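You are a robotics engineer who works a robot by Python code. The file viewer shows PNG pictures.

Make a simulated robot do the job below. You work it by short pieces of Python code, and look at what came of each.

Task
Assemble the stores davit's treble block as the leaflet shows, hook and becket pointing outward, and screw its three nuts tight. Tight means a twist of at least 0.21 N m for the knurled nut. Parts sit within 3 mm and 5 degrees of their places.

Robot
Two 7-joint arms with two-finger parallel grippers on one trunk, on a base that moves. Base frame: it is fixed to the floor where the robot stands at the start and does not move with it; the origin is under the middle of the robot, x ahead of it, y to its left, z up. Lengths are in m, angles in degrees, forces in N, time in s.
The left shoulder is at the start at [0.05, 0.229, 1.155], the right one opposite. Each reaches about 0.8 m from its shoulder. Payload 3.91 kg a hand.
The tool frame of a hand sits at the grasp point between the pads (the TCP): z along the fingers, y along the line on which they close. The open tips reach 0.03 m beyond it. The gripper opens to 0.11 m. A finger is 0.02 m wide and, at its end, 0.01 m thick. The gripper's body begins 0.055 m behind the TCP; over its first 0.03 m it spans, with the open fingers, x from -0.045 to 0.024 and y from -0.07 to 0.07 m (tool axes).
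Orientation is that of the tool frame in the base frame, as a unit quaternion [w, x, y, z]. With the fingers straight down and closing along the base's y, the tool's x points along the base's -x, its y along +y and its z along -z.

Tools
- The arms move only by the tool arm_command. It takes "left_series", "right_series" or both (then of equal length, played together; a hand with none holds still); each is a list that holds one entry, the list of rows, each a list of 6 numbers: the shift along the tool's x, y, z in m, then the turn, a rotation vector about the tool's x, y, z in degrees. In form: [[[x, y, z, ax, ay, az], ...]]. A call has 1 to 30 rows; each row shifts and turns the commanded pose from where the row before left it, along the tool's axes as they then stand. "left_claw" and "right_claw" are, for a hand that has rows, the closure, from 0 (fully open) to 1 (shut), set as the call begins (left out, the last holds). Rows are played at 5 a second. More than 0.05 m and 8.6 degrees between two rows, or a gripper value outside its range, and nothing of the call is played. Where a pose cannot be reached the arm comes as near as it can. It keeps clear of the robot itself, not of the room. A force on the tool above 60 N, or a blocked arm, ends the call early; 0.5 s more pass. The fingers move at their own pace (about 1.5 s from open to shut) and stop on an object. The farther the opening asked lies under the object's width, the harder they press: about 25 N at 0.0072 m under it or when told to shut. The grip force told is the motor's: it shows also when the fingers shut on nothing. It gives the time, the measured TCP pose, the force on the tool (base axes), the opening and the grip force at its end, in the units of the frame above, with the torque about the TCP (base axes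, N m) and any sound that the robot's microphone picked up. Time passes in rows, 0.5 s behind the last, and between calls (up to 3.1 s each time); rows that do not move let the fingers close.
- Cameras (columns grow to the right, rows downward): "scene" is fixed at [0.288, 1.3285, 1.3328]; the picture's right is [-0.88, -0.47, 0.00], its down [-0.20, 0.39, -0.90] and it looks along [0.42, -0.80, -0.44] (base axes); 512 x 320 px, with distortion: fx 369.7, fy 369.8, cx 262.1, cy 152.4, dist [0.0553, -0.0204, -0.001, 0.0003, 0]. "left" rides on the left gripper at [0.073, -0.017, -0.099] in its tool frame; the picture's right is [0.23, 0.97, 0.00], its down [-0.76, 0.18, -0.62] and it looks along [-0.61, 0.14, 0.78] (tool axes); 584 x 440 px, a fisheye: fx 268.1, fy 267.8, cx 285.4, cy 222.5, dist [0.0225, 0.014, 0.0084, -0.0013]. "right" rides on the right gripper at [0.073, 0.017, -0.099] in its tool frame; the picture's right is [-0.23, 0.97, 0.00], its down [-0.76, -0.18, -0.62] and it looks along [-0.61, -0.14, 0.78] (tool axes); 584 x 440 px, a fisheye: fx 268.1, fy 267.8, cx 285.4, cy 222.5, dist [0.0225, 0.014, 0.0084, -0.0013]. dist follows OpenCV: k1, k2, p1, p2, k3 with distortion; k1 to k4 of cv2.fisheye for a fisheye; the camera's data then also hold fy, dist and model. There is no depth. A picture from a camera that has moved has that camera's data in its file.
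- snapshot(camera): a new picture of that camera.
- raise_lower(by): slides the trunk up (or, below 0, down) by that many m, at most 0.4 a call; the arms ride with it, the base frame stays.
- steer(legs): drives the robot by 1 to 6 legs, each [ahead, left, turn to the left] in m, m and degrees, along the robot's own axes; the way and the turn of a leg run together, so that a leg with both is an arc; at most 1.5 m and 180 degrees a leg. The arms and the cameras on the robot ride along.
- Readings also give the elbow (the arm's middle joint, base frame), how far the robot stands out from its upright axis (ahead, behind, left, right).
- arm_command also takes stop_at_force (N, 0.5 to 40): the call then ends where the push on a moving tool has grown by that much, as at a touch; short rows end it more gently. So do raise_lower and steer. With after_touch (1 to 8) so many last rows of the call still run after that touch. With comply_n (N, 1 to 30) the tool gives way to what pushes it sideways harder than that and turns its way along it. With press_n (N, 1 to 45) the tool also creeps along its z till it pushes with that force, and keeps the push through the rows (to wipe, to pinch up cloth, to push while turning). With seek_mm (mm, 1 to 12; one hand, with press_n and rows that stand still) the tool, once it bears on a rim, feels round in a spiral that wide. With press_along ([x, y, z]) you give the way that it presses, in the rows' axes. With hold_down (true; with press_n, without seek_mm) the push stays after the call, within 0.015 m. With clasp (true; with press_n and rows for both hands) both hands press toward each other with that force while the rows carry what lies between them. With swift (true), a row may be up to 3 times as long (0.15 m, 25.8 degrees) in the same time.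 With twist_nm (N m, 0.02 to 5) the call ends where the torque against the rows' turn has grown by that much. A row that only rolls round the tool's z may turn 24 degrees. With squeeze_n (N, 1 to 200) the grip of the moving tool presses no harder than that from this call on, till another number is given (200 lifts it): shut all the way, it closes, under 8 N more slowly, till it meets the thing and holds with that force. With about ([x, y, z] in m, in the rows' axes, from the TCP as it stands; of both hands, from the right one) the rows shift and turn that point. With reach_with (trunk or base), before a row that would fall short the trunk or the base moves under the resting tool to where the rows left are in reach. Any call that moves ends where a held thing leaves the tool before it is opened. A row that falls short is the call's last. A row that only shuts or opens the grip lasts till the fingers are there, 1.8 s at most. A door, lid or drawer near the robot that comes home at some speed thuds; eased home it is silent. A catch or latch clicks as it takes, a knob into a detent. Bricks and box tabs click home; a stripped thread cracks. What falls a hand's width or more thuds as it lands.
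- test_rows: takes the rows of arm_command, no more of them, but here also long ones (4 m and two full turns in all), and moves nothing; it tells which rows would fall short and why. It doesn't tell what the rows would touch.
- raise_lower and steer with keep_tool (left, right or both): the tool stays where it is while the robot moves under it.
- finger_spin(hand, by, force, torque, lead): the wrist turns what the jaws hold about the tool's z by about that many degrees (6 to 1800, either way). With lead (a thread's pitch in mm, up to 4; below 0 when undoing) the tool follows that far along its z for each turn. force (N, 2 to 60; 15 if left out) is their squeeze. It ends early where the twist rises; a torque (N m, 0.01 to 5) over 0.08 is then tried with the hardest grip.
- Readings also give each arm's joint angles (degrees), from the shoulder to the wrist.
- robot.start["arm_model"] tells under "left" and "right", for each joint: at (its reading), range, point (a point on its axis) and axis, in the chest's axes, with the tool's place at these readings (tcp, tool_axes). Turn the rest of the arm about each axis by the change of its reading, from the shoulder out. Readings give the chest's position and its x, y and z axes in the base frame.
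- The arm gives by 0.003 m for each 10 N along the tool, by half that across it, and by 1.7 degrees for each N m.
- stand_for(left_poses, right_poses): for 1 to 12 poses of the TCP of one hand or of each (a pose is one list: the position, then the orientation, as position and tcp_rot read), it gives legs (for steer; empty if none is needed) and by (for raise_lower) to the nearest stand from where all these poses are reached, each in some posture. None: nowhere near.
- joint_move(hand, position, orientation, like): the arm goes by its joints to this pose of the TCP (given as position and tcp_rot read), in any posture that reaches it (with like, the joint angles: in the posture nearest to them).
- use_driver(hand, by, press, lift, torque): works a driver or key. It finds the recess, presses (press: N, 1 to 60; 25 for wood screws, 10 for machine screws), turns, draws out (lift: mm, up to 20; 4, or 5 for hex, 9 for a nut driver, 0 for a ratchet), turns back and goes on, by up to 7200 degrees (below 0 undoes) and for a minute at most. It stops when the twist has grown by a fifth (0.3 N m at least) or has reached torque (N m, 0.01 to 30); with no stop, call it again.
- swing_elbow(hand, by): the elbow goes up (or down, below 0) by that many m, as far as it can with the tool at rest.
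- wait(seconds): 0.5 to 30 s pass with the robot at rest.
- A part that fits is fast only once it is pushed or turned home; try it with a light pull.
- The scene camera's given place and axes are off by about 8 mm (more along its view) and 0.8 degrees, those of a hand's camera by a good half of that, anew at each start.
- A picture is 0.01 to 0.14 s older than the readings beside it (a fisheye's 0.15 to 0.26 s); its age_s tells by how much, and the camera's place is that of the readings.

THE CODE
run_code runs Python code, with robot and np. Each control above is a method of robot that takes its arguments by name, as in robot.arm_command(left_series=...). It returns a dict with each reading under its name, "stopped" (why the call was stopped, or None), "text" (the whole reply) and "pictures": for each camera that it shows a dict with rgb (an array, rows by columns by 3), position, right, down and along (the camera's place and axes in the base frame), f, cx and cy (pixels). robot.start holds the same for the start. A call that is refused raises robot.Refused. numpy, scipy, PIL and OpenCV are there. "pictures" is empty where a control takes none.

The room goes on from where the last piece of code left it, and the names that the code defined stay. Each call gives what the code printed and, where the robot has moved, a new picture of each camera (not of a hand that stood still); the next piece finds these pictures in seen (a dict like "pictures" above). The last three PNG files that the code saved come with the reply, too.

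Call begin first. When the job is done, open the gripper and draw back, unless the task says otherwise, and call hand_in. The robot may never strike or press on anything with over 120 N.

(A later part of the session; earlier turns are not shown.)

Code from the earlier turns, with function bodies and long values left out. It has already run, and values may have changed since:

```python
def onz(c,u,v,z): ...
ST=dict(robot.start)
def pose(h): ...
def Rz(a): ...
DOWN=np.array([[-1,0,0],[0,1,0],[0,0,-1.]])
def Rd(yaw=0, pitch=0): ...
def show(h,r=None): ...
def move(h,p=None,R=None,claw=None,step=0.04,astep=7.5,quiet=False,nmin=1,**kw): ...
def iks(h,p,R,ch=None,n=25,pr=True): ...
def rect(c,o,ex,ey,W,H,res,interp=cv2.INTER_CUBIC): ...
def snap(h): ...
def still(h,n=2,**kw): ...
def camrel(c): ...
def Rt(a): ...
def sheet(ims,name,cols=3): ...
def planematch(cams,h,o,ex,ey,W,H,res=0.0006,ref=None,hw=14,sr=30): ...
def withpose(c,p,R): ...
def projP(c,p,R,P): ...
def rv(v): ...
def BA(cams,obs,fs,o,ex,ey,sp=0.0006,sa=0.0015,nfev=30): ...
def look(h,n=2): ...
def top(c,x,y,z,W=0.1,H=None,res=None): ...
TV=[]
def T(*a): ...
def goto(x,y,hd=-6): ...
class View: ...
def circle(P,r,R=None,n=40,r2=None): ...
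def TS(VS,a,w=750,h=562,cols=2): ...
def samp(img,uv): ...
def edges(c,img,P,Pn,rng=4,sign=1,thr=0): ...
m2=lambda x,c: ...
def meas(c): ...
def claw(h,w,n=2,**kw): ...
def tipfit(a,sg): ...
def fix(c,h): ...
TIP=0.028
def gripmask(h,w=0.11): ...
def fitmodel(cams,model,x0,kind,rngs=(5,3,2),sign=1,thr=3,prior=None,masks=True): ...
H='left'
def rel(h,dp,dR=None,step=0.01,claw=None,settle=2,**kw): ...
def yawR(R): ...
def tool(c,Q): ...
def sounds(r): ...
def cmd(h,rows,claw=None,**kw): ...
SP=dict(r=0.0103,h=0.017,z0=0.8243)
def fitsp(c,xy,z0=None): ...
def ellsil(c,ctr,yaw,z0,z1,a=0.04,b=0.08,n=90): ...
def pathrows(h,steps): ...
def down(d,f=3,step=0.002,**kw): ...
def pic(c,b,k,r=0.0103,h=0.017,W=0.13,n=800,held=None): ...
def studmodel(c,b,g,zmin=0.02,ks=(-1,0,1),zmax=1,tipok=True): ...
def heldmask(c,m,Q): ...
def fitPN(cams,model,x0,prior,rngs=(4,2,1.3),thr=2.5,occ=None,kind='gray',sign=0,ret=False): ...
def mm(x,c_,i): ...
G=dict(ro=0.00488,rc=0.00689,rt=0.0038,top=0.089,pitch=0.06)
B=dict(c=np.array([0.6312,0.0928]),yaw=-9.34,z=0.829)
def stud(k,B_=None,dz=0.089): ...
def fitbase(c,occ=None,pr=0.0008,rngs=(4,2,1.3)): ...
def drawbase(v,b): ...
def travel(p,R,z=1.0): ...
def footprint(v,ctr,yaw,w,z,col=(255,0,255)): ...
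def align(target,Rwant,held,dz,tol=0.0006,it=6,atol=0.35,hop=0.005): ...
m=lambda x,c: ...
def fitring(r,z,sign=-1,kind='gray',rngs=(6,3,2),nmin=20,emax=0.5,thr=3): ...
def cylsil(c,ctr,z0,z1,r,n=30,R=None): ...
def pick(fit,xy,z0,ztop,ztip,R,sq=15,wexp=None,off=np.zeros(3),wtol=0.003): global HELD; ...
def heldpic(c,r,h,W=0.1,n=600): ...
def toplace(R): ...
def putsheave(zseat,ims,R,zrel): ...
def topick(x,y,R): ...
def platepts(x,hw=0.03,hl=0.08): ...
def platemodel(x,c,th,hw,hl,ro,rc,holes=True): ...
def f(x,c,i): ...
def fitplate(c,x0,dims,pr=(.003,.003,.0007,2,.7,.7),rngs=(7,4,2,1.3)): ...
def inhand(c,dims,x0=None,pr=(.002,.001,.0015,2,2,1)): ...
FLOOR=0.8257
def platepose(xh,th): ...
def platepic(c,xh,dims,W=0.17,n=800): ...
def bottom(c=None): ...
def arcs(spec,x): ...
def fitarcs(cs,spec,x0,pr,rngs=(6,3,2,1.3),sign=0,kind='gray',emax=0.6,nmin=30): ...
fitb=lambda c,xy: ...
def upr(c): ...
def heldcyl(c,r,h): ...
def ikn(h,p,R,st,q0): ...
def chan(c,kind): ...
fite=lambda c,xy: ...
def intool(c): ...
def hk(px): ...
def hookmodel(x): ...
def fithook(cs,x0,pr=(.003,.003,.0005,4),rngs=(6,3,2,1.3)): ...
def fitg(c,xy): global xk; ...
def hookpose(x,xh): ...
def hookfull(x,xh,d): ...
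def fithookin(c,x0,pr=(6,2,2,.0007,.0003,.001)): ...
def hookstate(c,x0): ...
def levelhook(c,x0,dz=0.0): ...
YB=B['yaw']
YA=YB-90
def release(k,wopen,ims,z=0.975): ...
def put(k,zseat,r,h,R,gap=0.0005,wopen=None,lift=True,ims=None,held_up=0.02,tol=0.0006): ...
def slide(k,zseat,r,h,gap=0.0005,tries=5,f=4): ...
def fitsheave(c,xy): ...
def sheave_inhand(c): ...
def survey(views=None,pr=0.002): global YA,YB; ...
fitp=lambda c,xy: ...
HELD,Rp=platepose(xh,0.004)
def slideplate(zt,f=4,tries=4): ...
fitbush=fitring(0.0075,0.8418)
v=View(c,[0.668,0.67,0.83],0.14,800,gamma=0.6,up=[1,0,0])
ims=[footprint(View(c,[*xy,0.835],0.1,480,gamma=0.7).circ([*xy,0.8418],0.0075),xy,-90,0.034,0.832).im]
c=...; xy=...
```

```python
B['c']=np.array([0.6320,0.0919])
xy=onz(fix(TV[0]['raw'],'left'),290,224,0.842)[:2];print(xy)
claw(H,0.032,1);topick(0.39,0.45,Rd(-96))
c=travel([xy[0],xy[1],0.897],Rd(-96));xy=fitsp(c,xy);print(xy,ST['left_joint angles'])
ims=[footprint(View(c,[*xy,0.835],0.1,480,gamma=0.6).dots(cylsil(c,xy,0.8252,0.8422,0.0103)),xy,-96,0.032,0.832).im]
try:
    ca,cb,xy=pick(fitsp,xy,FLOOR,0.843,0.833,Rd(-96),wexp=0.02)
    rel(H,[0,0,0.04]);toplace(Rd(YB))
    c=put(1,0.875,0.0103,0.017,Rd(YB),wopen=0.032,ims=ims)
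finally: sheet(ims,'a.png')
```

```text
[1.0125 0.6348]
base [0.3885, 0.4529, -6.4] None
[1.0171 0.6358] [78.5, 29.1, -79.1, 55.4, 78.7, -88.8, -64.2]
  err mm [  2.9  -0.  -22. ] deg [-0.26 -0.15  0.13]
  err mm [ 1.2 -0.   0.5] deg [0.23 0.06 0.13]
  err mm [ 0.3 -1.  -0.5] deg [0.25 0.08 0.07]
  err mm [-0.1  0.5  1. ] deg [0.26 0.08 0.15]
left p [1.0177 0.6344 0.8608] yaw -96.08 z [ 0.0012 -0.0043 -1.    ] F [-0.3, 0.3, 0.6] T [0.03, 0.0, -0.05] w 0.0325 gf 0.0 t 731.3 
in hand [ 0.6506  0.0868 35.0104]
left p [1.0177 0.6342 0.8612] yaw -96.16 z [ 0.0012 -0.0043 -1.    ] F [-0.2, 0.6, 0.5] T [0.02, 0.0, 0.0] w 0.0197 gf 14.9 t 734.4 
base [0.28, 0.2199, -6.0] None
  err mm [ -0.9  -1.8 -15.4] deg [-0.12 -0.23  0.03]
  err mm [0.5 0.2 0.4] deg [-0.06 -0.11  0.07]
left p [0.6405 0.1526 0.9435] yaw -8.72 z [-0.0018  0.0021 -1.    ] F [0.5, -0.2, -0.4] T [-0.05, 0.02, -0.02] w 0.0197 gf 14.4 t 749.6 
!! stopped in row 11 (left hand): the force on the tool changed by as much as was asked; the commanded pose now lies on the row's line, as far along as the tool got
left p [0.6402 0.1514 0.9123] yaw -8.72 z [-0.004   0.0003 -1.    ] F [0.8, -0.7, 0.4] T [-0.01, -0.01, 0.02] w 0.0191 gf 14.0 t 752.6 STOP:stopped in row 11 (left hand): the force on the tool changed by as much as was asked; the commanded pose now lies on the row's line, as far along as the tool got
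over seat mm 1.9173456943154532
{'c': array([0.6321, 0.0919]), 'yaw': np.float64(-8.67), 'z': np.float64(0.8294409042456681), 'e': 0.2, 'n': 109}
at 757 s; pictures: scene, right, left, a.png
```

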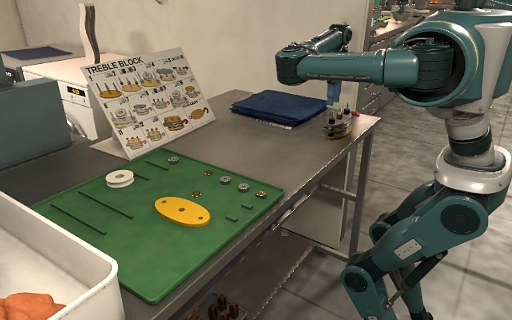

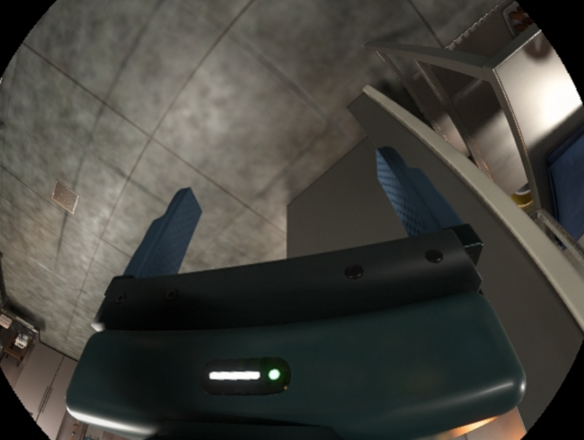

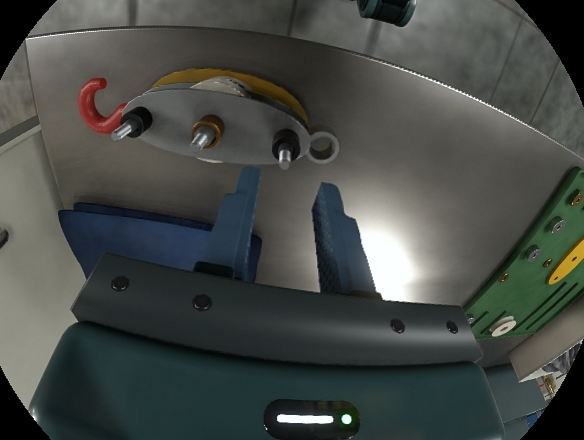

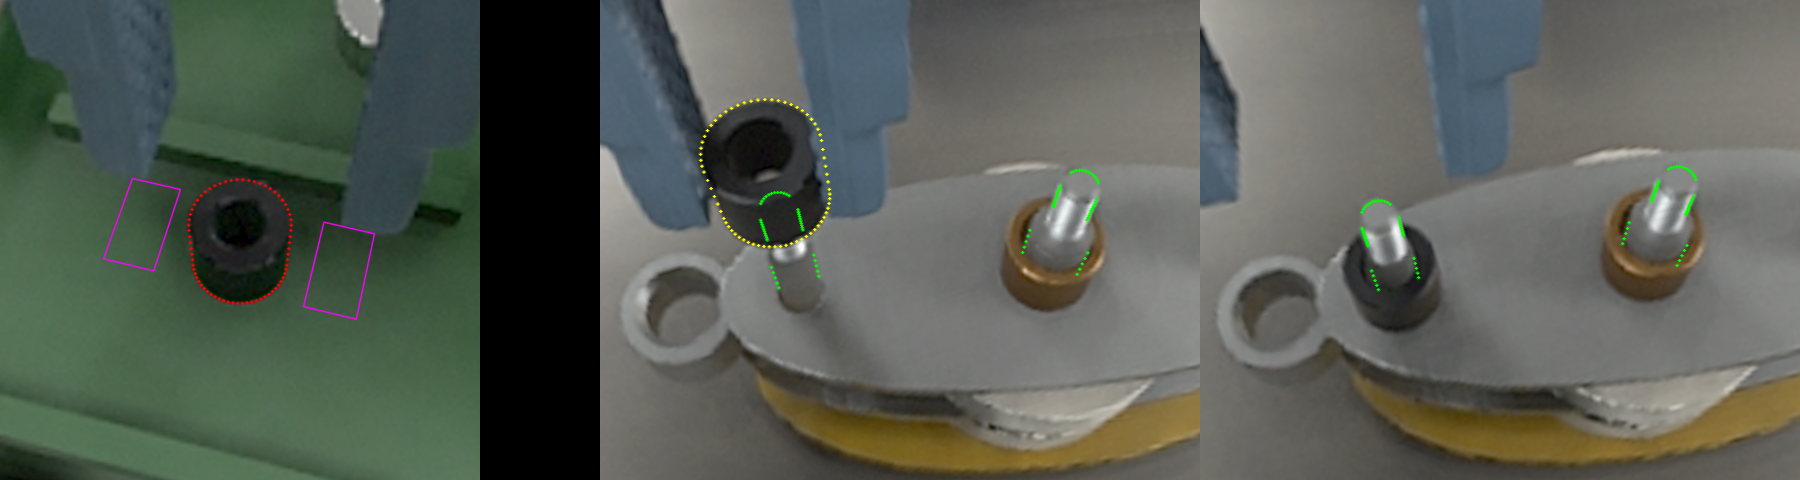

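```python
ZMIN=0.066
claw(H,0.082,1);topick(0.41,0.53,Rd(-60))
c=travel([1.039,0.726,0.897],Rd(-60));xy=fitsheave(c,[1.039,0.726]);print(xy)
sheet([footprint(View(c,[*xy,0.835],0.16,500,gamma=0.7).dots(cylsil(c,xy,0.8256,0.8418,0.0348)),xy,-60,0.082,0.826).im],'a.png')
```

```text
base [0.4123, 0.526, -6.4] None
[1.0414 0.7271]
at 768 s; pictures: scene, right, left, a.png
```

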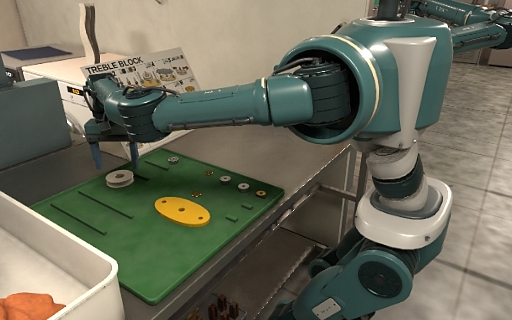

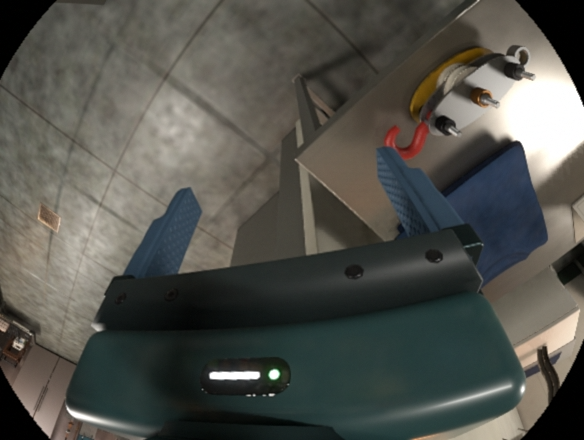

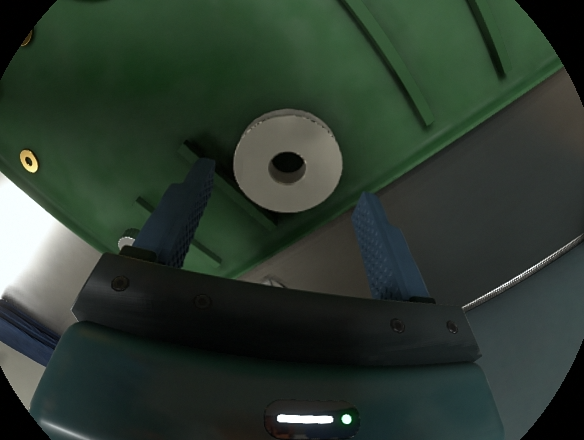

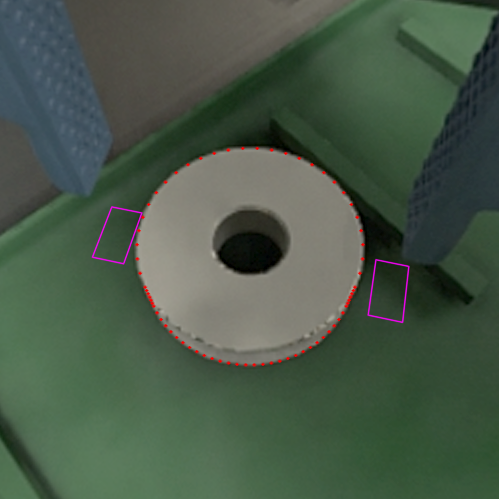

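```python
claw(H,0.079,1)
ca,cb,xy=pick(fitsheave,xy,0.8256,0.8418,0.8266,Rd(-66),wexp=0.069)
rel(H,[0,0,0.05]);c=look(H,0)
h2=sheave_inhand(c);HELD=(HELD+h2)/2
toplace(Rd(YA));ims=[]
try: c=putsheave(0.8757,ims,Rd(YA),0.8765)
finally: sheet(ims,'a.png')
```

```text
err mm [ -0.2   0.1 -20.9] deg [-0.07 -0.06 -6.07]
  err mm [ 0.4  0.1 -0.1] deg [ 0.18  0.03 -0.62]
  err mm [ 1.3 -0.6 -0. ] deg [ 0.14  0.08 -0.1 ]
  err mm [-0.2  0.3 -0.3] deg [ 0.19  0.07 -0.11]
left p [1.0415 0.7264 0.8552] yaw -65.92 z [ 0.0006 -0.0028 -1.    ] F [0.1, -0.4, 0.3] T [0.03, 0.0, 0.0] w 0.0792 gf 0.0 t 774.3 
in hand [ 0.4866 -0.0136 29.0556]
left p [1.0413 0.7266 0.8551] yaw -65.92 z [ 0.0006 -0.0028 -1.    ] F [0.0, -0.1, -0.6] T [-0.01, 0.01, -0.04] w 0.068 gf 14.6 t 777.4 
in hand [ -0.4866   0.     -29.0556] [ -0.9326  -0.0402 -28.6342] 0.15 70
base [0.2771, 0.2247, -6.5] None
  err mm [ -0.7   0.1 -14.9] deg [ 0.07 -0.11  0.05]
  err mm [ 0.6 -1.1 -2.5] deg [ 0.11 -0.06  0.06]
  err mm [-0.6  0.8  0.6] deg [0.14 0.04 0.05]
  err mm [-0.5  0.4  0.2] deg [ 0.08 -0.07  0.07]
left p [0.6314 0.0897 0.9283] yaw -98.76 z [-0.0015 -0.0013 -1.    ] F [-0.8, 0.7, 0.2] T [0.04, 0.01, 0.0] w 0.068 gf 14.5 t 795.0 
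  err mm [ 0.5  0.2 -1.2] deg [ 0.09 -0.08 -0.01]
left p [0.6319 0.0913 0.9055] yaw -98.76 z [-0.0015 -0.0013 -1.    ] F [0.1, 0.2, 0.5] T [-0.02, -0.01, 0.0] w 0.068 gf 14.4 t 797.8 
bottom at [0.6318 0.0924 0.8762] TCP [0.6317 0.0917 0.905 ]
at 798 s; pictures: scene, right, left, a.png
```

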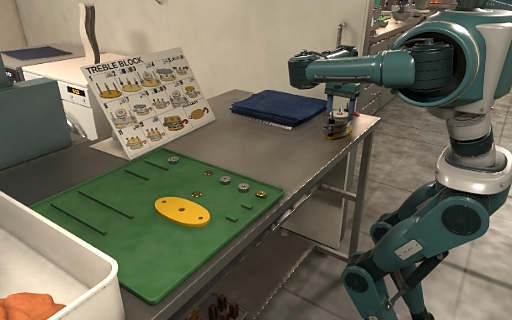

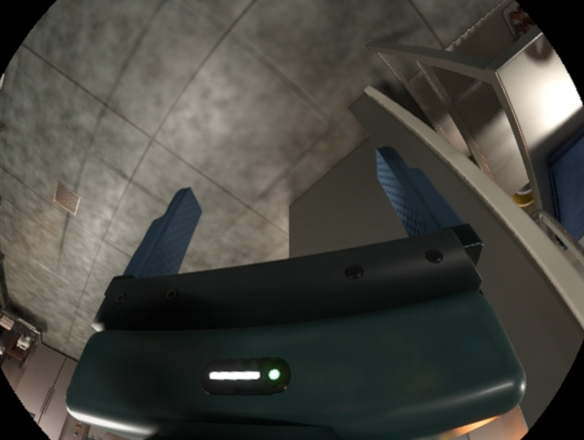

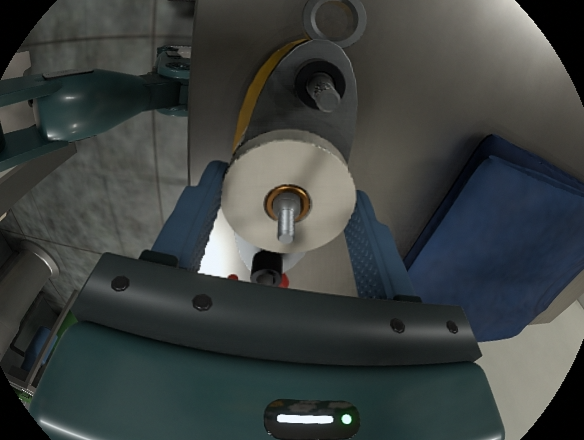

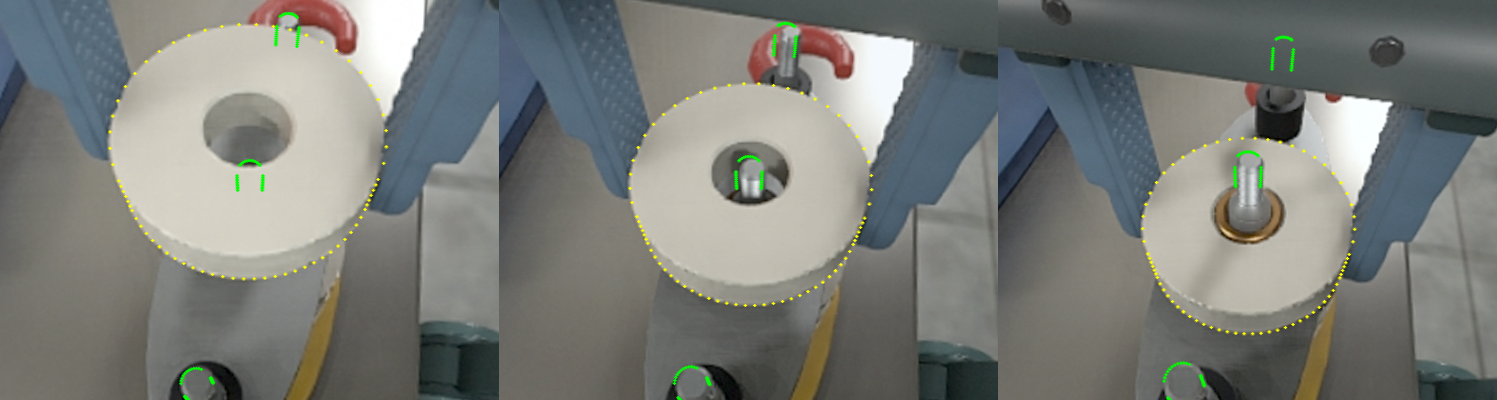

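```python
claw(H,0.082,6);rel(H,[0,0,0.07],step=0.015);claw(H,0.11,1)
cs,ims=survey()
claw(H,0.098,1);topick(0.30,0.42,Rd(-6))
c1=travel([0.85,0.76,0.95],Rd(-6));c2=travel([0.802,0.765,0.905],Rd(-6))
f=lambda x,c,i:platemodel(x[:6],c,*x[6:])
x,e,n_=fitPN([c1,c2],f,[0.802,0.765,0.8317,-5.7,0,0,0.0012,0.0398,0.08,0.0058,0.0078],[.003,.003,.001,2,.3,.3,.0003,.001,.001,.001,.001],rngs=(7,4,2,1.3),kind='R',sign=1);print(x,e,n_);xp=x[:6];YP=tuple(x[6:])
sheet([footprint(View(c2,x[:3],0.2,700,gamma=0.8).dots(f(x,c2,0)[0]),x,x[3],0.098,0.826).im,ims[2]],'a.png')
```

```text
survey [ 0.6318  0.0917 -9.023   0.8293] 0.29 270 [-0.1 -0.3  0.4  0.2  0.4 -0.1 -0.1 -0.  -0.1]
base [0.3049, 0.4208, -6.3] None
[ 0.8014  0.764   0.8324 -5.5473  0.1068  0.0241  0.0012  0.0399  0.0801  0.0057  0.0078] 0.43 233
at 822 s; pictures: scene, right, left, a.png
```

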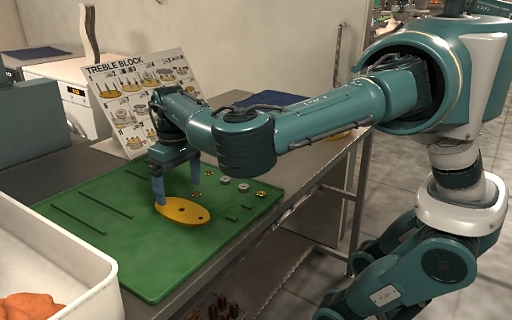

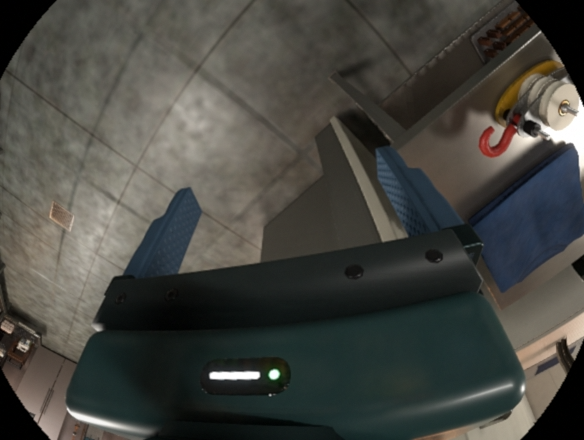

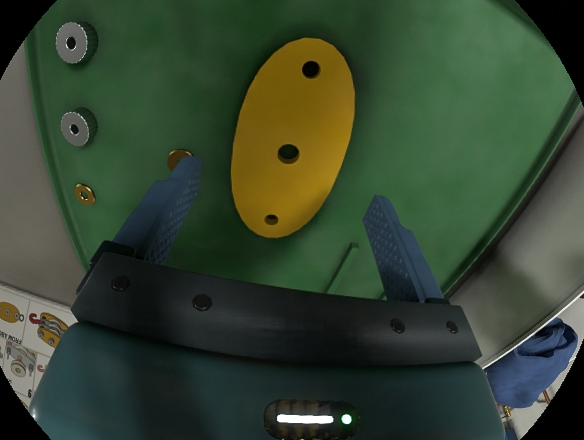

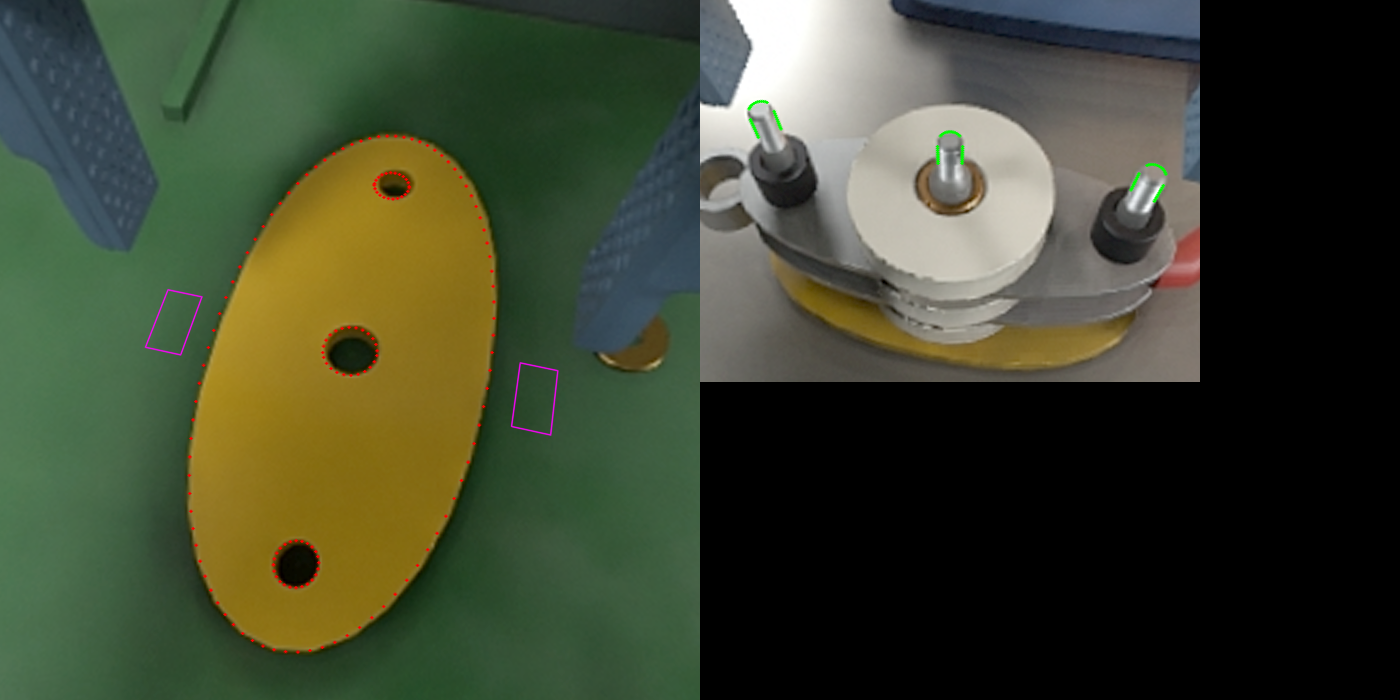

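```python
B['yaw']=YB=-8.85;YA=YB-90
def fitplate(c,x0,dims,pr=(.003,.003,.0007,2,.7,.7),rngs=(7,4,2,1.3)):
    kw=dict(kind='R',sign=0) if dims[1]>0.035 else {}
    x,e,n=fitPN([c],lambda x,c,i:platemodel(x,c,*dims),x0,pr,rngs=rngs,**kw);print('  plate',x,e,n);assert n>50 and e<0.9
    return x
xp[4:]=0
fitp=lambda c,xy:fitplate(c,np.r_[xy,xp[2:]],YP,pr=(.003,.003,.0004,1,.3,.3))[:2]
ca,cb,xy=pick(fitp,xp[:2],FLOOR+0.0003,0.834,0.8252,Rd(xp[3]),sq=30,wexp=0.0785)
rel(H,[0,0,0.012],step=0.004);c=look(H,3);show(H);print(ST['left_mean force'])
xh,d=inhand(c,YP,[*(DOWN@HELD+[0,0,0.0063]),0,0,0])
sheet([View(d,xh[:3],0.2,600,gamma=0.8,up=[1,0,0]).dots(platemodel(xh,d,*YP)[0]).im],'a.png')
```

```text
plate [ 0.8016  0.7634  0.8329 -6.1055 -0.1624  0.0065] 0.29 152
  err mm [ -0.9   0.3 -39.5] deg [-0.03  0.26  0.43]
  plate [ 0.8014  0.7641  0.8331 -6.0801 -0.1444  0.0354] 0.31 144
  err mm [-0.8 -1.  -0.1] deg [ 0.25 -0.25  0.4 ]
  plate [ 0.8016  0.7635  0.8328 -6.0561  0.0008  0.0271] 0.27 143
  err mm [ 0.2 -2.1  0.3] deg [-0.09  0.25 -0.11]
  plate [ 0.8014  0.7641  0.8324 -6.1637  0.128  -0.0002] 0.3 146
  err mm [-0.4  0.4  1. ] deg [ 0.17 -0.19  0.02]
left p [0.8026 0.7637 0.8531] yaw -5.62 z [-0.0022 -0.0039 -1.    ] F [0.4, -0.6, 0.4] T [0.0, -0.01, -0.01] w 0.0977 gf 0.1 t 827.8 
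  plate [ 0.8023  0.7644  0.8327 -6.1789 -0.0801  0.0396] 0.31 126
in hand [ 0.4276  0.798  27.4815]
left p [0.8026 0.764  0.8531] yaw -5.62 z [-0.0021 -0.0019 -1.    ] F [-0.2, 0.3, -0.3] T [-0.01, -0.02, -0.04] w 0.0774 gf 24.8 t 830.7 
left p [0.8019 0.7635 0.8659] yaw -5.62 z [-0.0021 -0.0019 -1.    ] F [0.1, 0.2, -6.7] T [0.02, 0.0, 0.0] w 0.0774 gf 25.1 t 832.7 
[-0.07, -0.08, -5.89]
  plate [-0.0005  0.0002 -0.0206 -0.6377 -0.208   0.219 ] 0.25 125
at 833 s; pictures: scene, left, a.png
```

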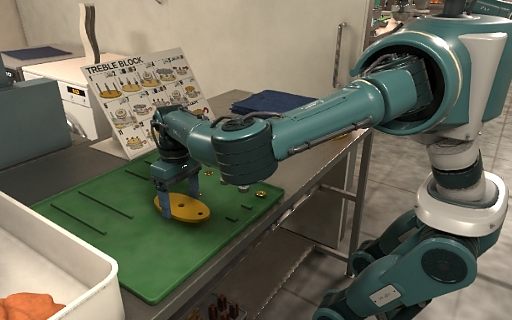

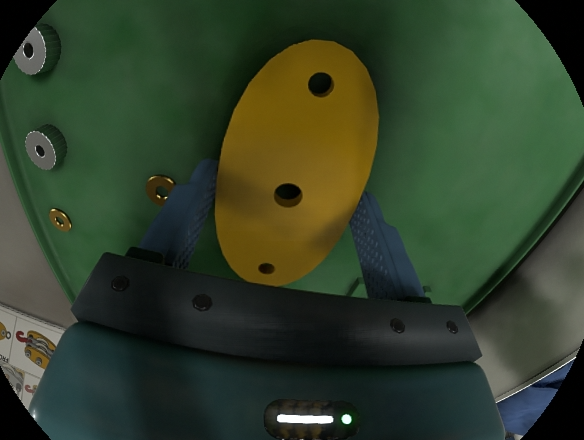

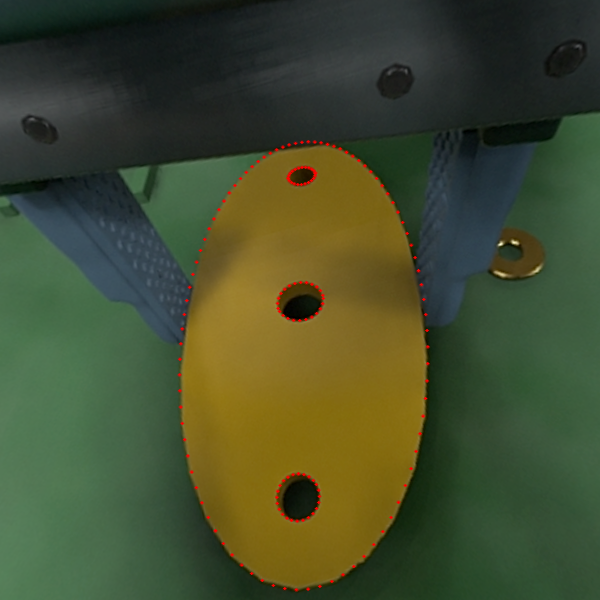

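```python
HELD,Rp=platepose(xh,0.008);Rw=Rz(YA)@Rp.T@DOWN
p,R=pose(H);move(H,[p[0],p[1],0.93],R,step=0.015);xh2,d=inhand(look(H),YP,xh);assert abs(xh2[2]-xh[2])<0.0015 and abs(xh2[4]-xh[4])<2
move(H,[0.72,0.52,0.985],Rw,step=0.02,astep=4);goto(0.28,0.22)
move(H,stud(0)+[0,0,HELD[2]+0.03],Rw,step=0.02,astep=4)
xh2,d=inhand(look(H),YP,xh);xh=xh2;HELD,Rp=platepose(xh,0.008);Rw=Rz(YA)@Rp.T@DOWN
c,t=align(lambda c:stud(0),Rw,HELD,0.005,tol=0.0005,atol=0.4)
sheet([platepic(c,xh,YP,n=700)],'a.png')
```

```text
left p [0.802  0.7629 0.9307] yaw -5.62 z [-0.0021 -0.0019 -1.    ] F [-0.6, -0.2, -6.0] T [-0.02, -0.01, -0.02] w 0.0774 gf 24.8 t 834.2 
  plate [-0.0005  0.0002 -0.0206 -0.6324 -0.2073  0.1001] 0.26 125
left p [0.719  0.5197 0.9863] yaw -98.35 z [-0.0026  0.003  -1.    ] F [-0.2, -0.5, -5.8] T [-0.02, 0.01, -0.02] w 0.0774 gf 25.2 t 840.0 
base [0.2775, 0.2239, -6.2] None
left p [0.6301 0.0888 0.9763] yaw -97.95 z [-0.0011  0.0043 -1.    ] F [-0.5, 0.7, -5.5] T [0.02, -0.02, -0.03] w 0.0774 gf 24.6 t 845.3 
  plate [-0.0005  0.0002 -0.0205 -0.6084 -0.2077  0.3873] 0.28 124
  err mm [  1.4   2.6 -24.7] deg [ 0.12  0.25 -0.26]
  err mm [-0.4 -1.  -0.4] deg [ 0.   -0.13  0.17]
  err mm [-0.8 -0.1 -0.8] deg [-0.02 -0.11  0.13]
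  err mm [-0.5 -0.8 -0.3] deg [ 0.01 -0.1   0.15]
  err mm [ 0.5  0.9 -0.3] deg [ 0.01 -0.11  0.12]
  err mm [ 0.4 -0.3  0.8] deg [-0.01 -0.05  0.18]
at 852 s; pictures: scene, right, left, a.png
```

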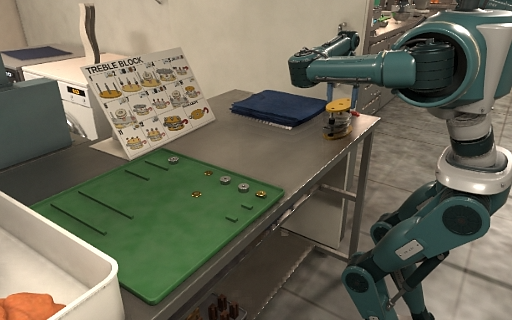

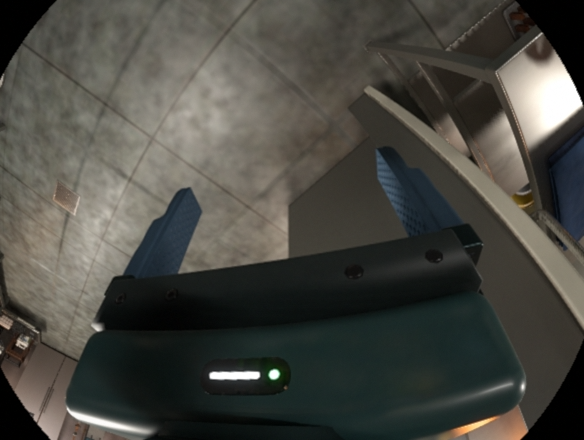

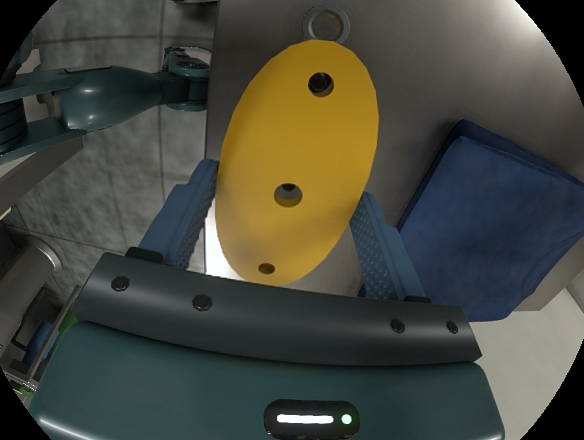

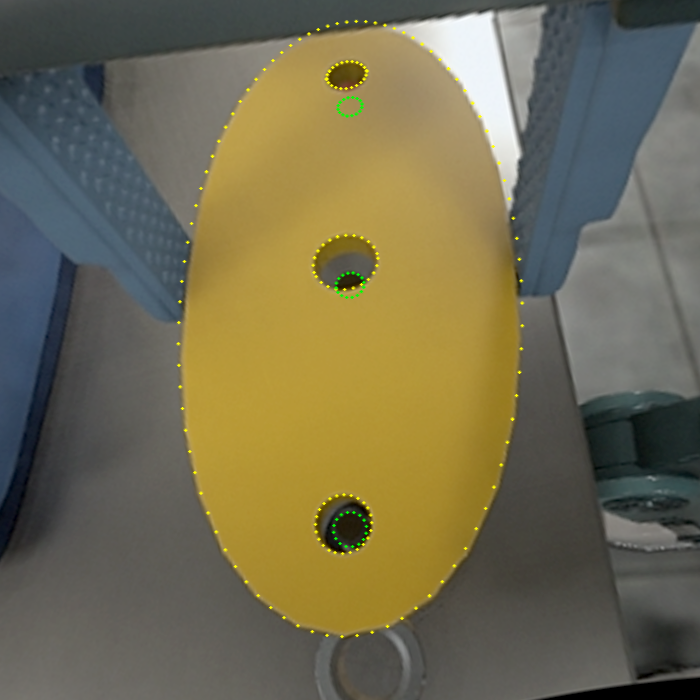

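```python
r=down(0.016,3);assert not r['stopped']
r=down(bottom()[2]-0.892,4,0.0015);c=look(H,3);print(bottom(c),ST['left_mean force'])
sheet([platepic(c,xh,YP,n=500)],'a.png')
```

```text
left p [0.6319 0.092  0.9356] yaw -98.44 z [-0.0067  0.0048 -1.    ] F [0.7, 0.0, -5.6] T [-0.01, 0.0, 0.02] w 0.0774 gf 25.1 t 853.5 
!! stopped in row 11 (left hand): the force on the tool changed by as much as was asked; the commanded pose now lies on the row's line, as far along as the tool got
left p [0.6328 0.0911 0.9225] yaw -98.44 z [-0.0067  0.0048 -1.    ] F [0.2, 0.0, -6.2] T [-0.05, 0.01, -0.05] w 0.0774 gf 25.0 t 856.4 STOP:stopped in row 11 (left hand): the force on the tool changed by as much as was asked; the commanded pose now lies on the row's line, as far along as the tool got
[0.6329 0.0913 0.8937] [-0.08, 0.31, -5.31]
at 857 s; pictures: scene, left, a.png
```

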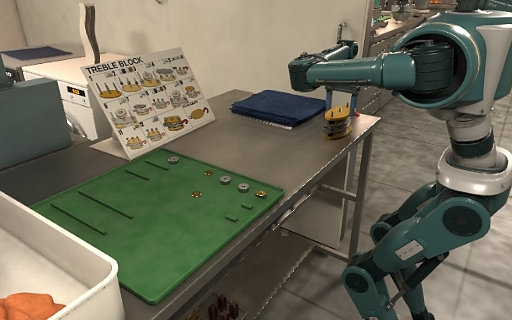

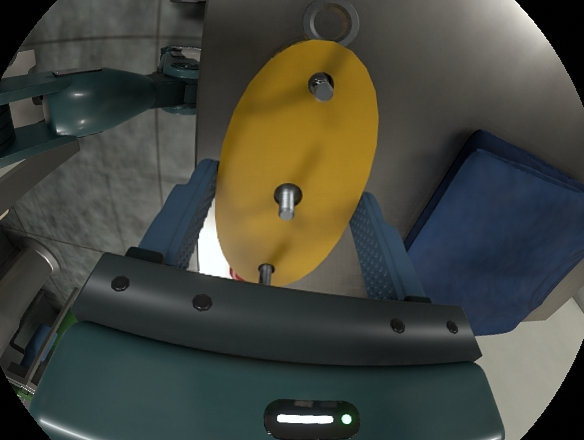

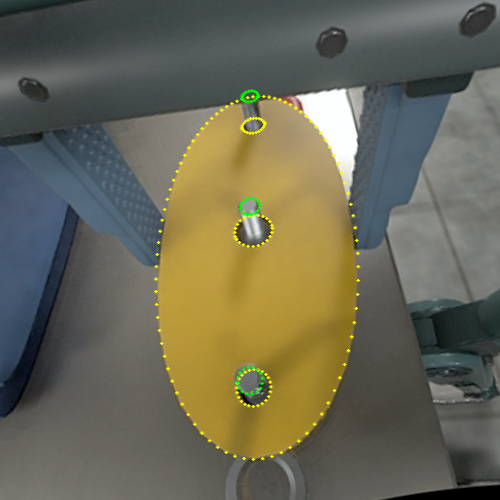

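```python
claw(H,0.098,6);rel(H,[0,0,0.06],step=0.015);claw(H,0.11,1)
ZMIN=0.077
cs,ims=survey([([0.0,0.0,0.975],YA,0),([0.0,0.0,0.975],YB-45,0),([0.04,0.0,0.985],YB,0),([-0.07,0.01,0.97],YB,35)])
xg=fitPN(cs,lambda x,c,i:platemodel(x,c,*YP),[*B['c'],0.901,YA,0,0],(.001,.001,.003,1,1,1),rngs=(4,2,1.3),kind='R');print(xg)
sheet([View(cs[3],stud(-0.4,None,0.04),0.27,1200,H=0.12,gamma=0.7).im],'a.png');sheet(ims[:3],'b.png')
```

```text
survey [ 0.6318  0.0917 -8.7281  0.8295] 0.29 328 [ 0.2  0.1  0.3  0.2 -0.4 -0.2  0.   0.3  0.1 -0.4 -0.   0. ]
(array([  0.6321,   0.0924,   0.9017, -98.9034,  -0.1743,  -0.9644]), 0.39, 568)
at 872 s; pictures: scene, left, a.png, b.png
```

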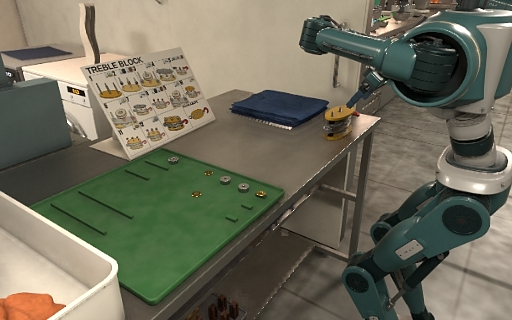

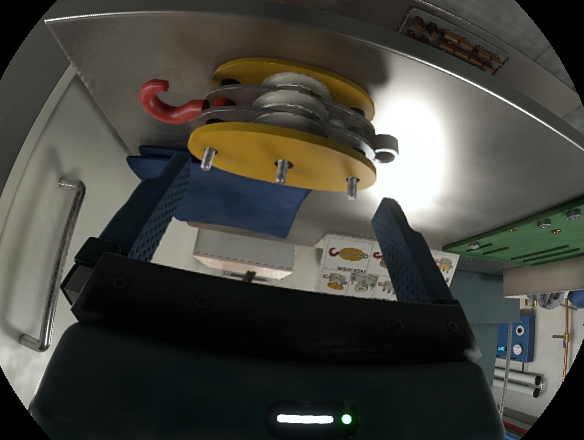

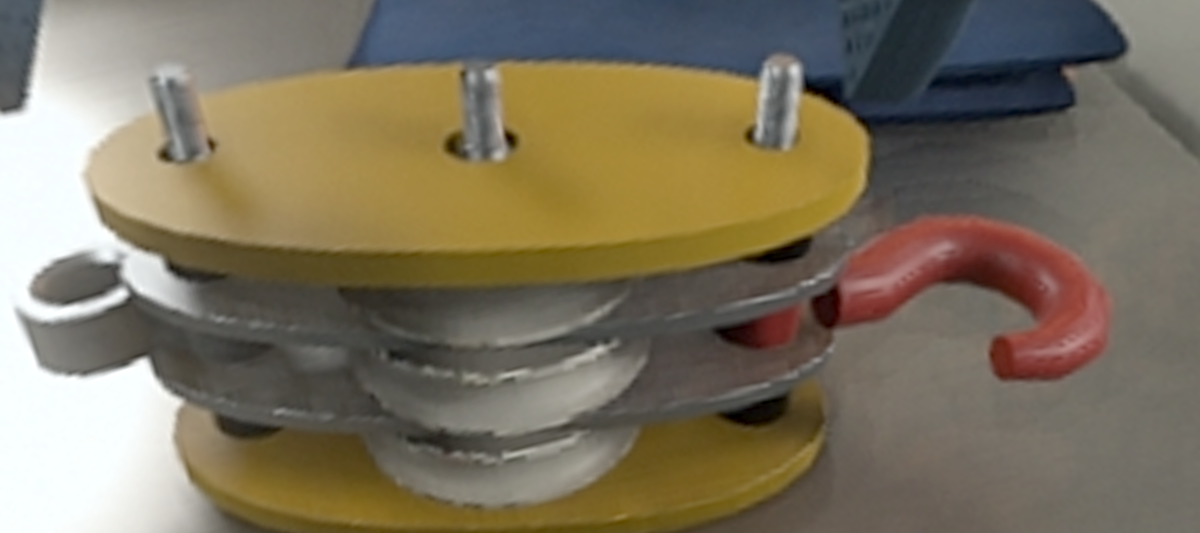

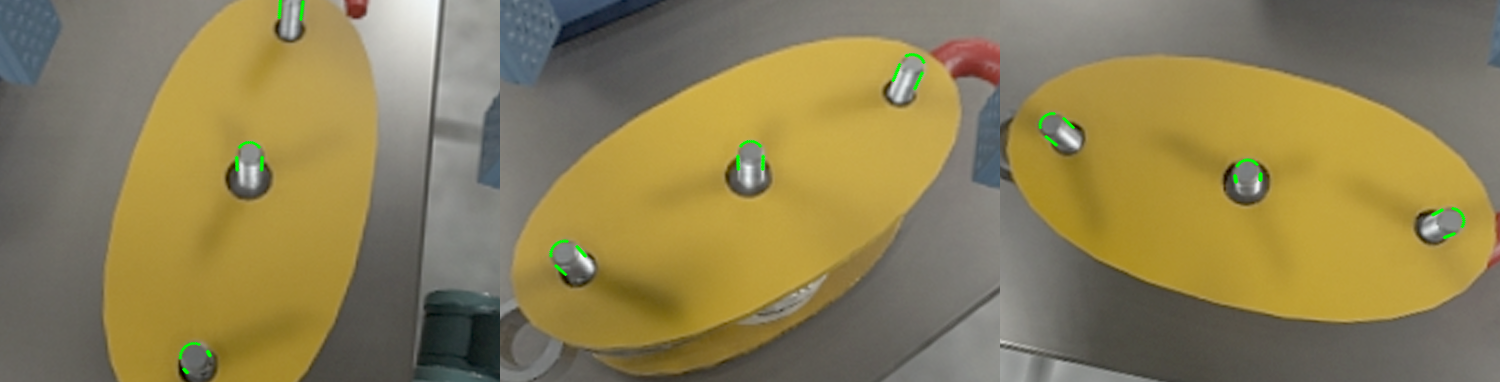

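```python
B['z']=0.829;claw(H,0.034,1);travel([0.68,0.3,1.0],Rd(YB))
c1=travel([0.85,0.66,0.90],Rd(YB));c2=travel([0.819,0.683,0.88],Rd(YB))
def washmodel(x,c,ro=None,ri=None,th=0.003):
    ro=ro or x[3];ri=ri or x[4];t=np.arange(40)*2*np.pi/40;N=np.c_[np.cos(t),np.sin(t),0*t]
    P=x[:3]+ro*N;P[:,2]-=np.where(((c['position']-P)*N).sum(1)>0,th*0.7,0.0004)
    t=np.arange(24)*2*np.pi/24;M=-np.c_[np.cos(t),np.sin(t),0*t];Q=x[:3]-ri*M;Q[:,2]-=np.where(((c['position']-Q)*M).sum(1)>0,th*0.7,0.0004)
    return np.vstack([P,Q]),np.vstack([N,M])
x,e,n_=fitPN([c1,c2],lambda x,c,i:washmodel(x,c),[0.819,0.683,0.828,0.0113,0.0047],[.003,.003,.001,.001,.001],rngs=(7,4,2,1.3),kind='R',sign=1);print(x,e,n_)
sheet([View(c,x[:3],0.045,500,gamma=0.7).dots(washmodel(x,c)[0]).im for c in(c1,c2)],'a.png')
```

```text
[0.8184 0.6828 0.8296 0.011  0.0052] 0.31 123
at 884 s; pictures: scene, left, a.png
```

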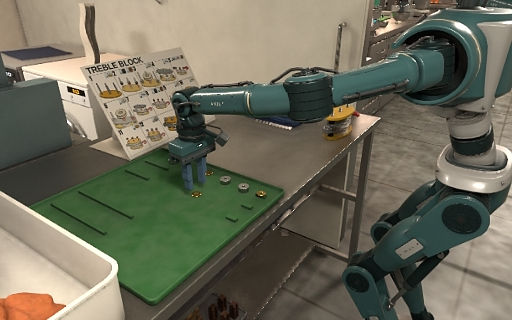

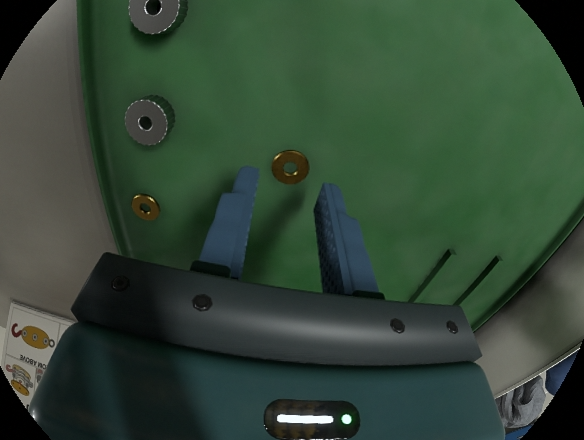

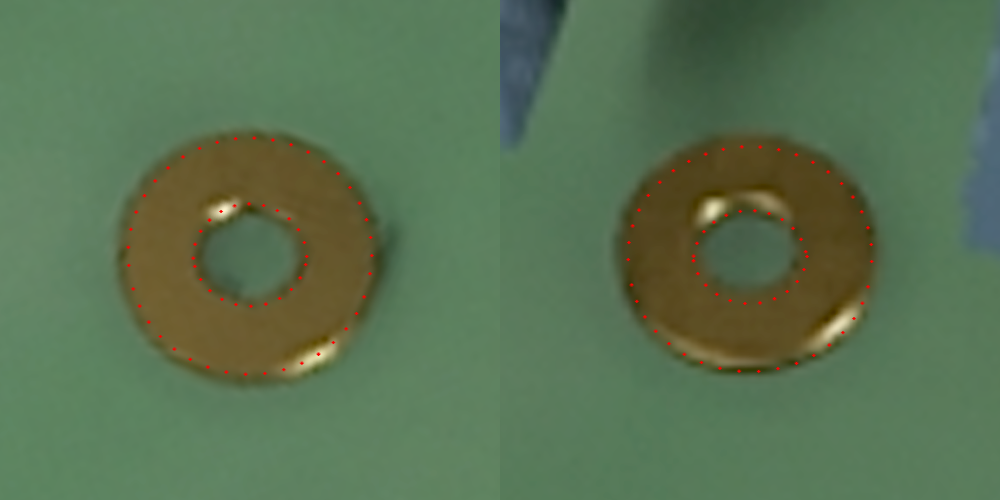

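```python
_chan2=chan
def chan(c,kind):
    if kind=='G': return c['rgb'][...,1].astype(float)
    if kind=='Bl': return c['rgb'][...,2].astype(float)
    return _chan2(c,kind)
x,e,n_=fitPN([c1,c2],lambda x,c,i:washmodel(x,c),[0.8184,0.6828,0.8285,0.0119,0.0046],[.003,.003,.0007,.001,.001],rngs=(4,2,1.3),kind='Bl',sign=-1);print(x,e,n_)
WR=(0.012,0.0046)
def fitwash(z):
    def f(c,xy):
        x,e,n=fitPN([c],lambda x,c,i:washmodel(np.r_[x,z],c,*WR),xy,[.003,.003],rngs=(7,4,2,1.3),kind='Bl',sign=-1,thr=1.5);assert n>25 and e<0.6,(x,e,n)
        return x
    return f
fw=fitwash(0.8283)
def pickflat(fit,xy,ztop,R,th,sq=15,wexp=None):
    "tips down to a light touch of the floor, then close"
    global HELD
    c,t=align(lambda c:np.r_[fit(c,xy),ztop+TIP+0.005],R,np.zeros(3),0,tol=0.0007,it=4,atol=0.3);xy=t[:2]
    r=down(0.005+th+0.003,2.5,0.001);assert r['stopped']
    c=look(H);print('tips',c['P'][2]-TIP,ST[H+'_mean force']);assert c['P'][2]-TIP<ztop-th+0.0018
    xy=fit(c,xy);HELD=tool(c,[*xy,ztop-th]);print('in hand',HELD*1e3);HELD[1]=0
    claw(H,0,9,squeeze_n=sq);c2=look(H,0);show(H);assert abs(ST[H+'_grip_width']-wexp)<0.003
    return c,c2,xy
ca,cb,xy=pickflat(fw,x[:2],0.8283,Rd(YB),0.003,wexp=0.0235)
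rel(H,[0,0,0.02],step=0.005);c=look(H,0);show(H)
def washpic(c,W=0.045,n=450):
    d=upr(c);h=DOWN@HELD+[0,0,0.003];return View(d,h,W,n,gamma=0.7,up=[1,0,0]).dots(washmodel(h,d,*WR)[0]).im
sheet([washpic(k) for k in(ca,cb,c)],'a.png')
```

```text
[0.8185 0.6829 0.8295 0.012  0.0042] 0.3 121
  err mm [ -1.2   1.5 -19.1] deg [-0.01  0.23 -0.07]
  err mm [-1.8  0.5 -1.3] deg [ 0.2  -0.23 -0.02]
  err mm [-0.1 -0.4 -0.3] deg [-0.1   0.2  -0.09]
!! stopped in row 11 (left hand): the force on the tool changed by as much as was asked; the commanded pose now lies on the row's line, as far along as the tool got
left p [0.8197 0.6842 0.8539] yaw -8.60 z [ 0.0041  0.0017 -1.    ] F [0.4, 0.2, 0.5] T [-0.03, 0.0, -0.01] w 0.0339 gf 0.1 t 889.5 STOP:stopped in row 11 (left hand): the force on the tool changed by as much as was asked; the commanded pose now lies on the row's line, as far along as the tool got
tips 0.8257341883923297 [-0.27, 0.04, 0.45]
in hand [ 0.575  -0.3325 28.4314]
left p [0.8189 0.6861 0.8547] yaw -8.60 z [ 0.0041  0.0017 -1.    ] F [-0.6, -0.7, -0.7] T [0.01, -0.01, -0.01] w 0.0219 gf 13.7 t 892.5 
left p [0.8183 0.6851 0.8742] yaw -8.60 z [ 0.0041  0.0017 -1.    ] F [-0.3, -0.2, 0.1] T [0.0, -0.05, -0.02] w 0.0219 gf 13.8 t 894.0
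at 894 s; pictures: scene, left, a.png
```

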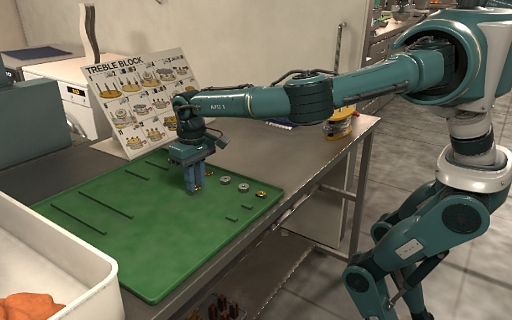

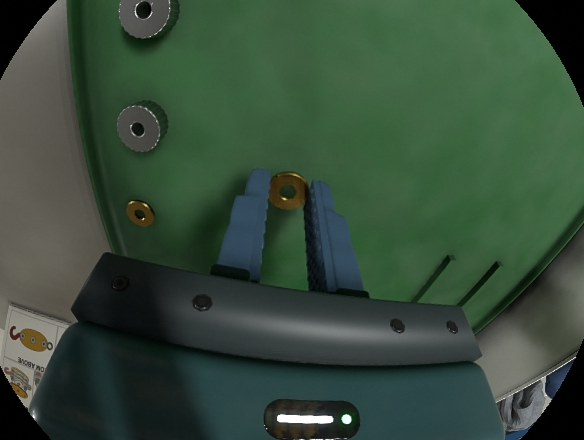

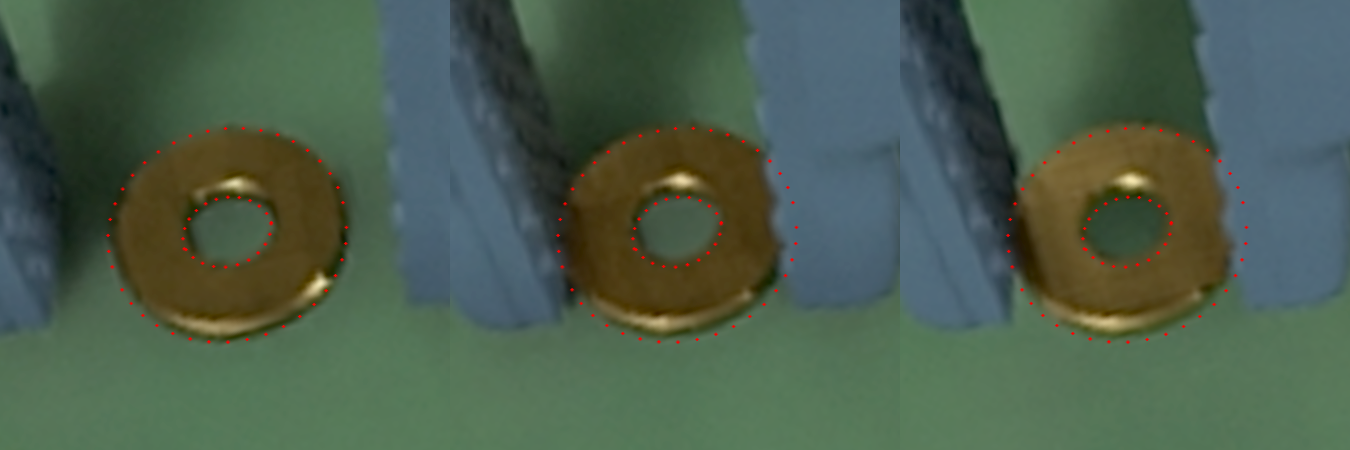

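```python
def wash_inhand(c,kind='Bl',sign=-1):
    d=upr(c);h=DOWN@HELD+[0,0,0.003]
    x,e,n=fitPN([d],lambda x,c,i:washmodel(x,c,*WR),h,[.001,.0004,.0002],rngs=(3,2,1.3),kind=kind,sign=sign,thr=1.5);print('  washer',(x-h)*1e3,e,n)
    return DOWN.T@(x-[0,0,0.003])
HELD=wash_inhand(c)
def fitbase(c,occ=None,pr=0.0006,rngs=(3,2,1.3)):
    f=lambda x,c_,i:studmodel(c_,dict(c=x[:2],yaw=x[2],z=x[3]),G,ZMIN)
    x,e,n=fitPN([c],f,[*B['c'],B['yaw'],B['z']],[pr,pr,0.2,0.0004],occ=occ,rngs=rngs)
    return dict(c=x[:2],yaw=round(x[2],2),z=x[3],e=e,n=n)
def tippic(c,k,r,h,W=0.05,n=500):
    b=fitbase(c,heldcyl(c,r,h));hp=bottom(c);v=View(c,stud(k,b),W,n,gamma=0.7)
    v.circ(hp+[0,0,h],r,(255,255,0)).circ(hp+[0,0,h],0.0046,(255,255,0),n=20).circ(stud(k,b),0.0036,(0,255,0),n=20);return v.im
R=Rd(YB);k=0
travel(stud(k)+[0,0,0.02]-R@HELD,R)
c,t=align(lambda c:stud(k,fitbase(c,heldcyl(c,0.012,0.003))),R,HELD,0.003,tol=0.0004,it=8,atol=0.5)
ims=[tippic(c,k,0.012,0.003)]
r=down(0.009,2,0.001);c=look(H);print(bottom(c));ims.append(tippic(c,k,0.012,0.003));sheet(ims,'a.png')
```

```text
washer [ 0.4001  0.1481 -0.002 ] 0.3 30
  err mm [ -0.6   1.3 -17.7] deg [-0.   -0.14 -0.04]
  err mm [ 0.6  1.  -0.7] deg [ 0.   -0.16 -0.03]
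  err mm [-0.4  0.5  0.5] deg [-0.05 -0.12 -0.07]
  err mm [ 0.   0.3 -1. ] deg [ 0.05 -0.19 -0.08]
!! stopped in row 5 (left hand): the force on the tool changed by as much as was asked; the commanded pose now lies on the row's line, as far along as the tool got
left p [0.6325 0.0912 0.9474] yaw -8.72 z [-0.004   0.0003 -1.    ] F [-0.1, 0.7, -0.9] T [0.0, 0.02, -0.04] w 0.0219 gf 14.1 t 905.7 STOP:stopped in row 5 (left hand): the force on the tool changed by as much as was asked; the commanded pose now lies on the row's line, as far along as the tool got
[0.6327 0.0906 0.9188]
at 906 s; pictures: scene, left, a.png
```

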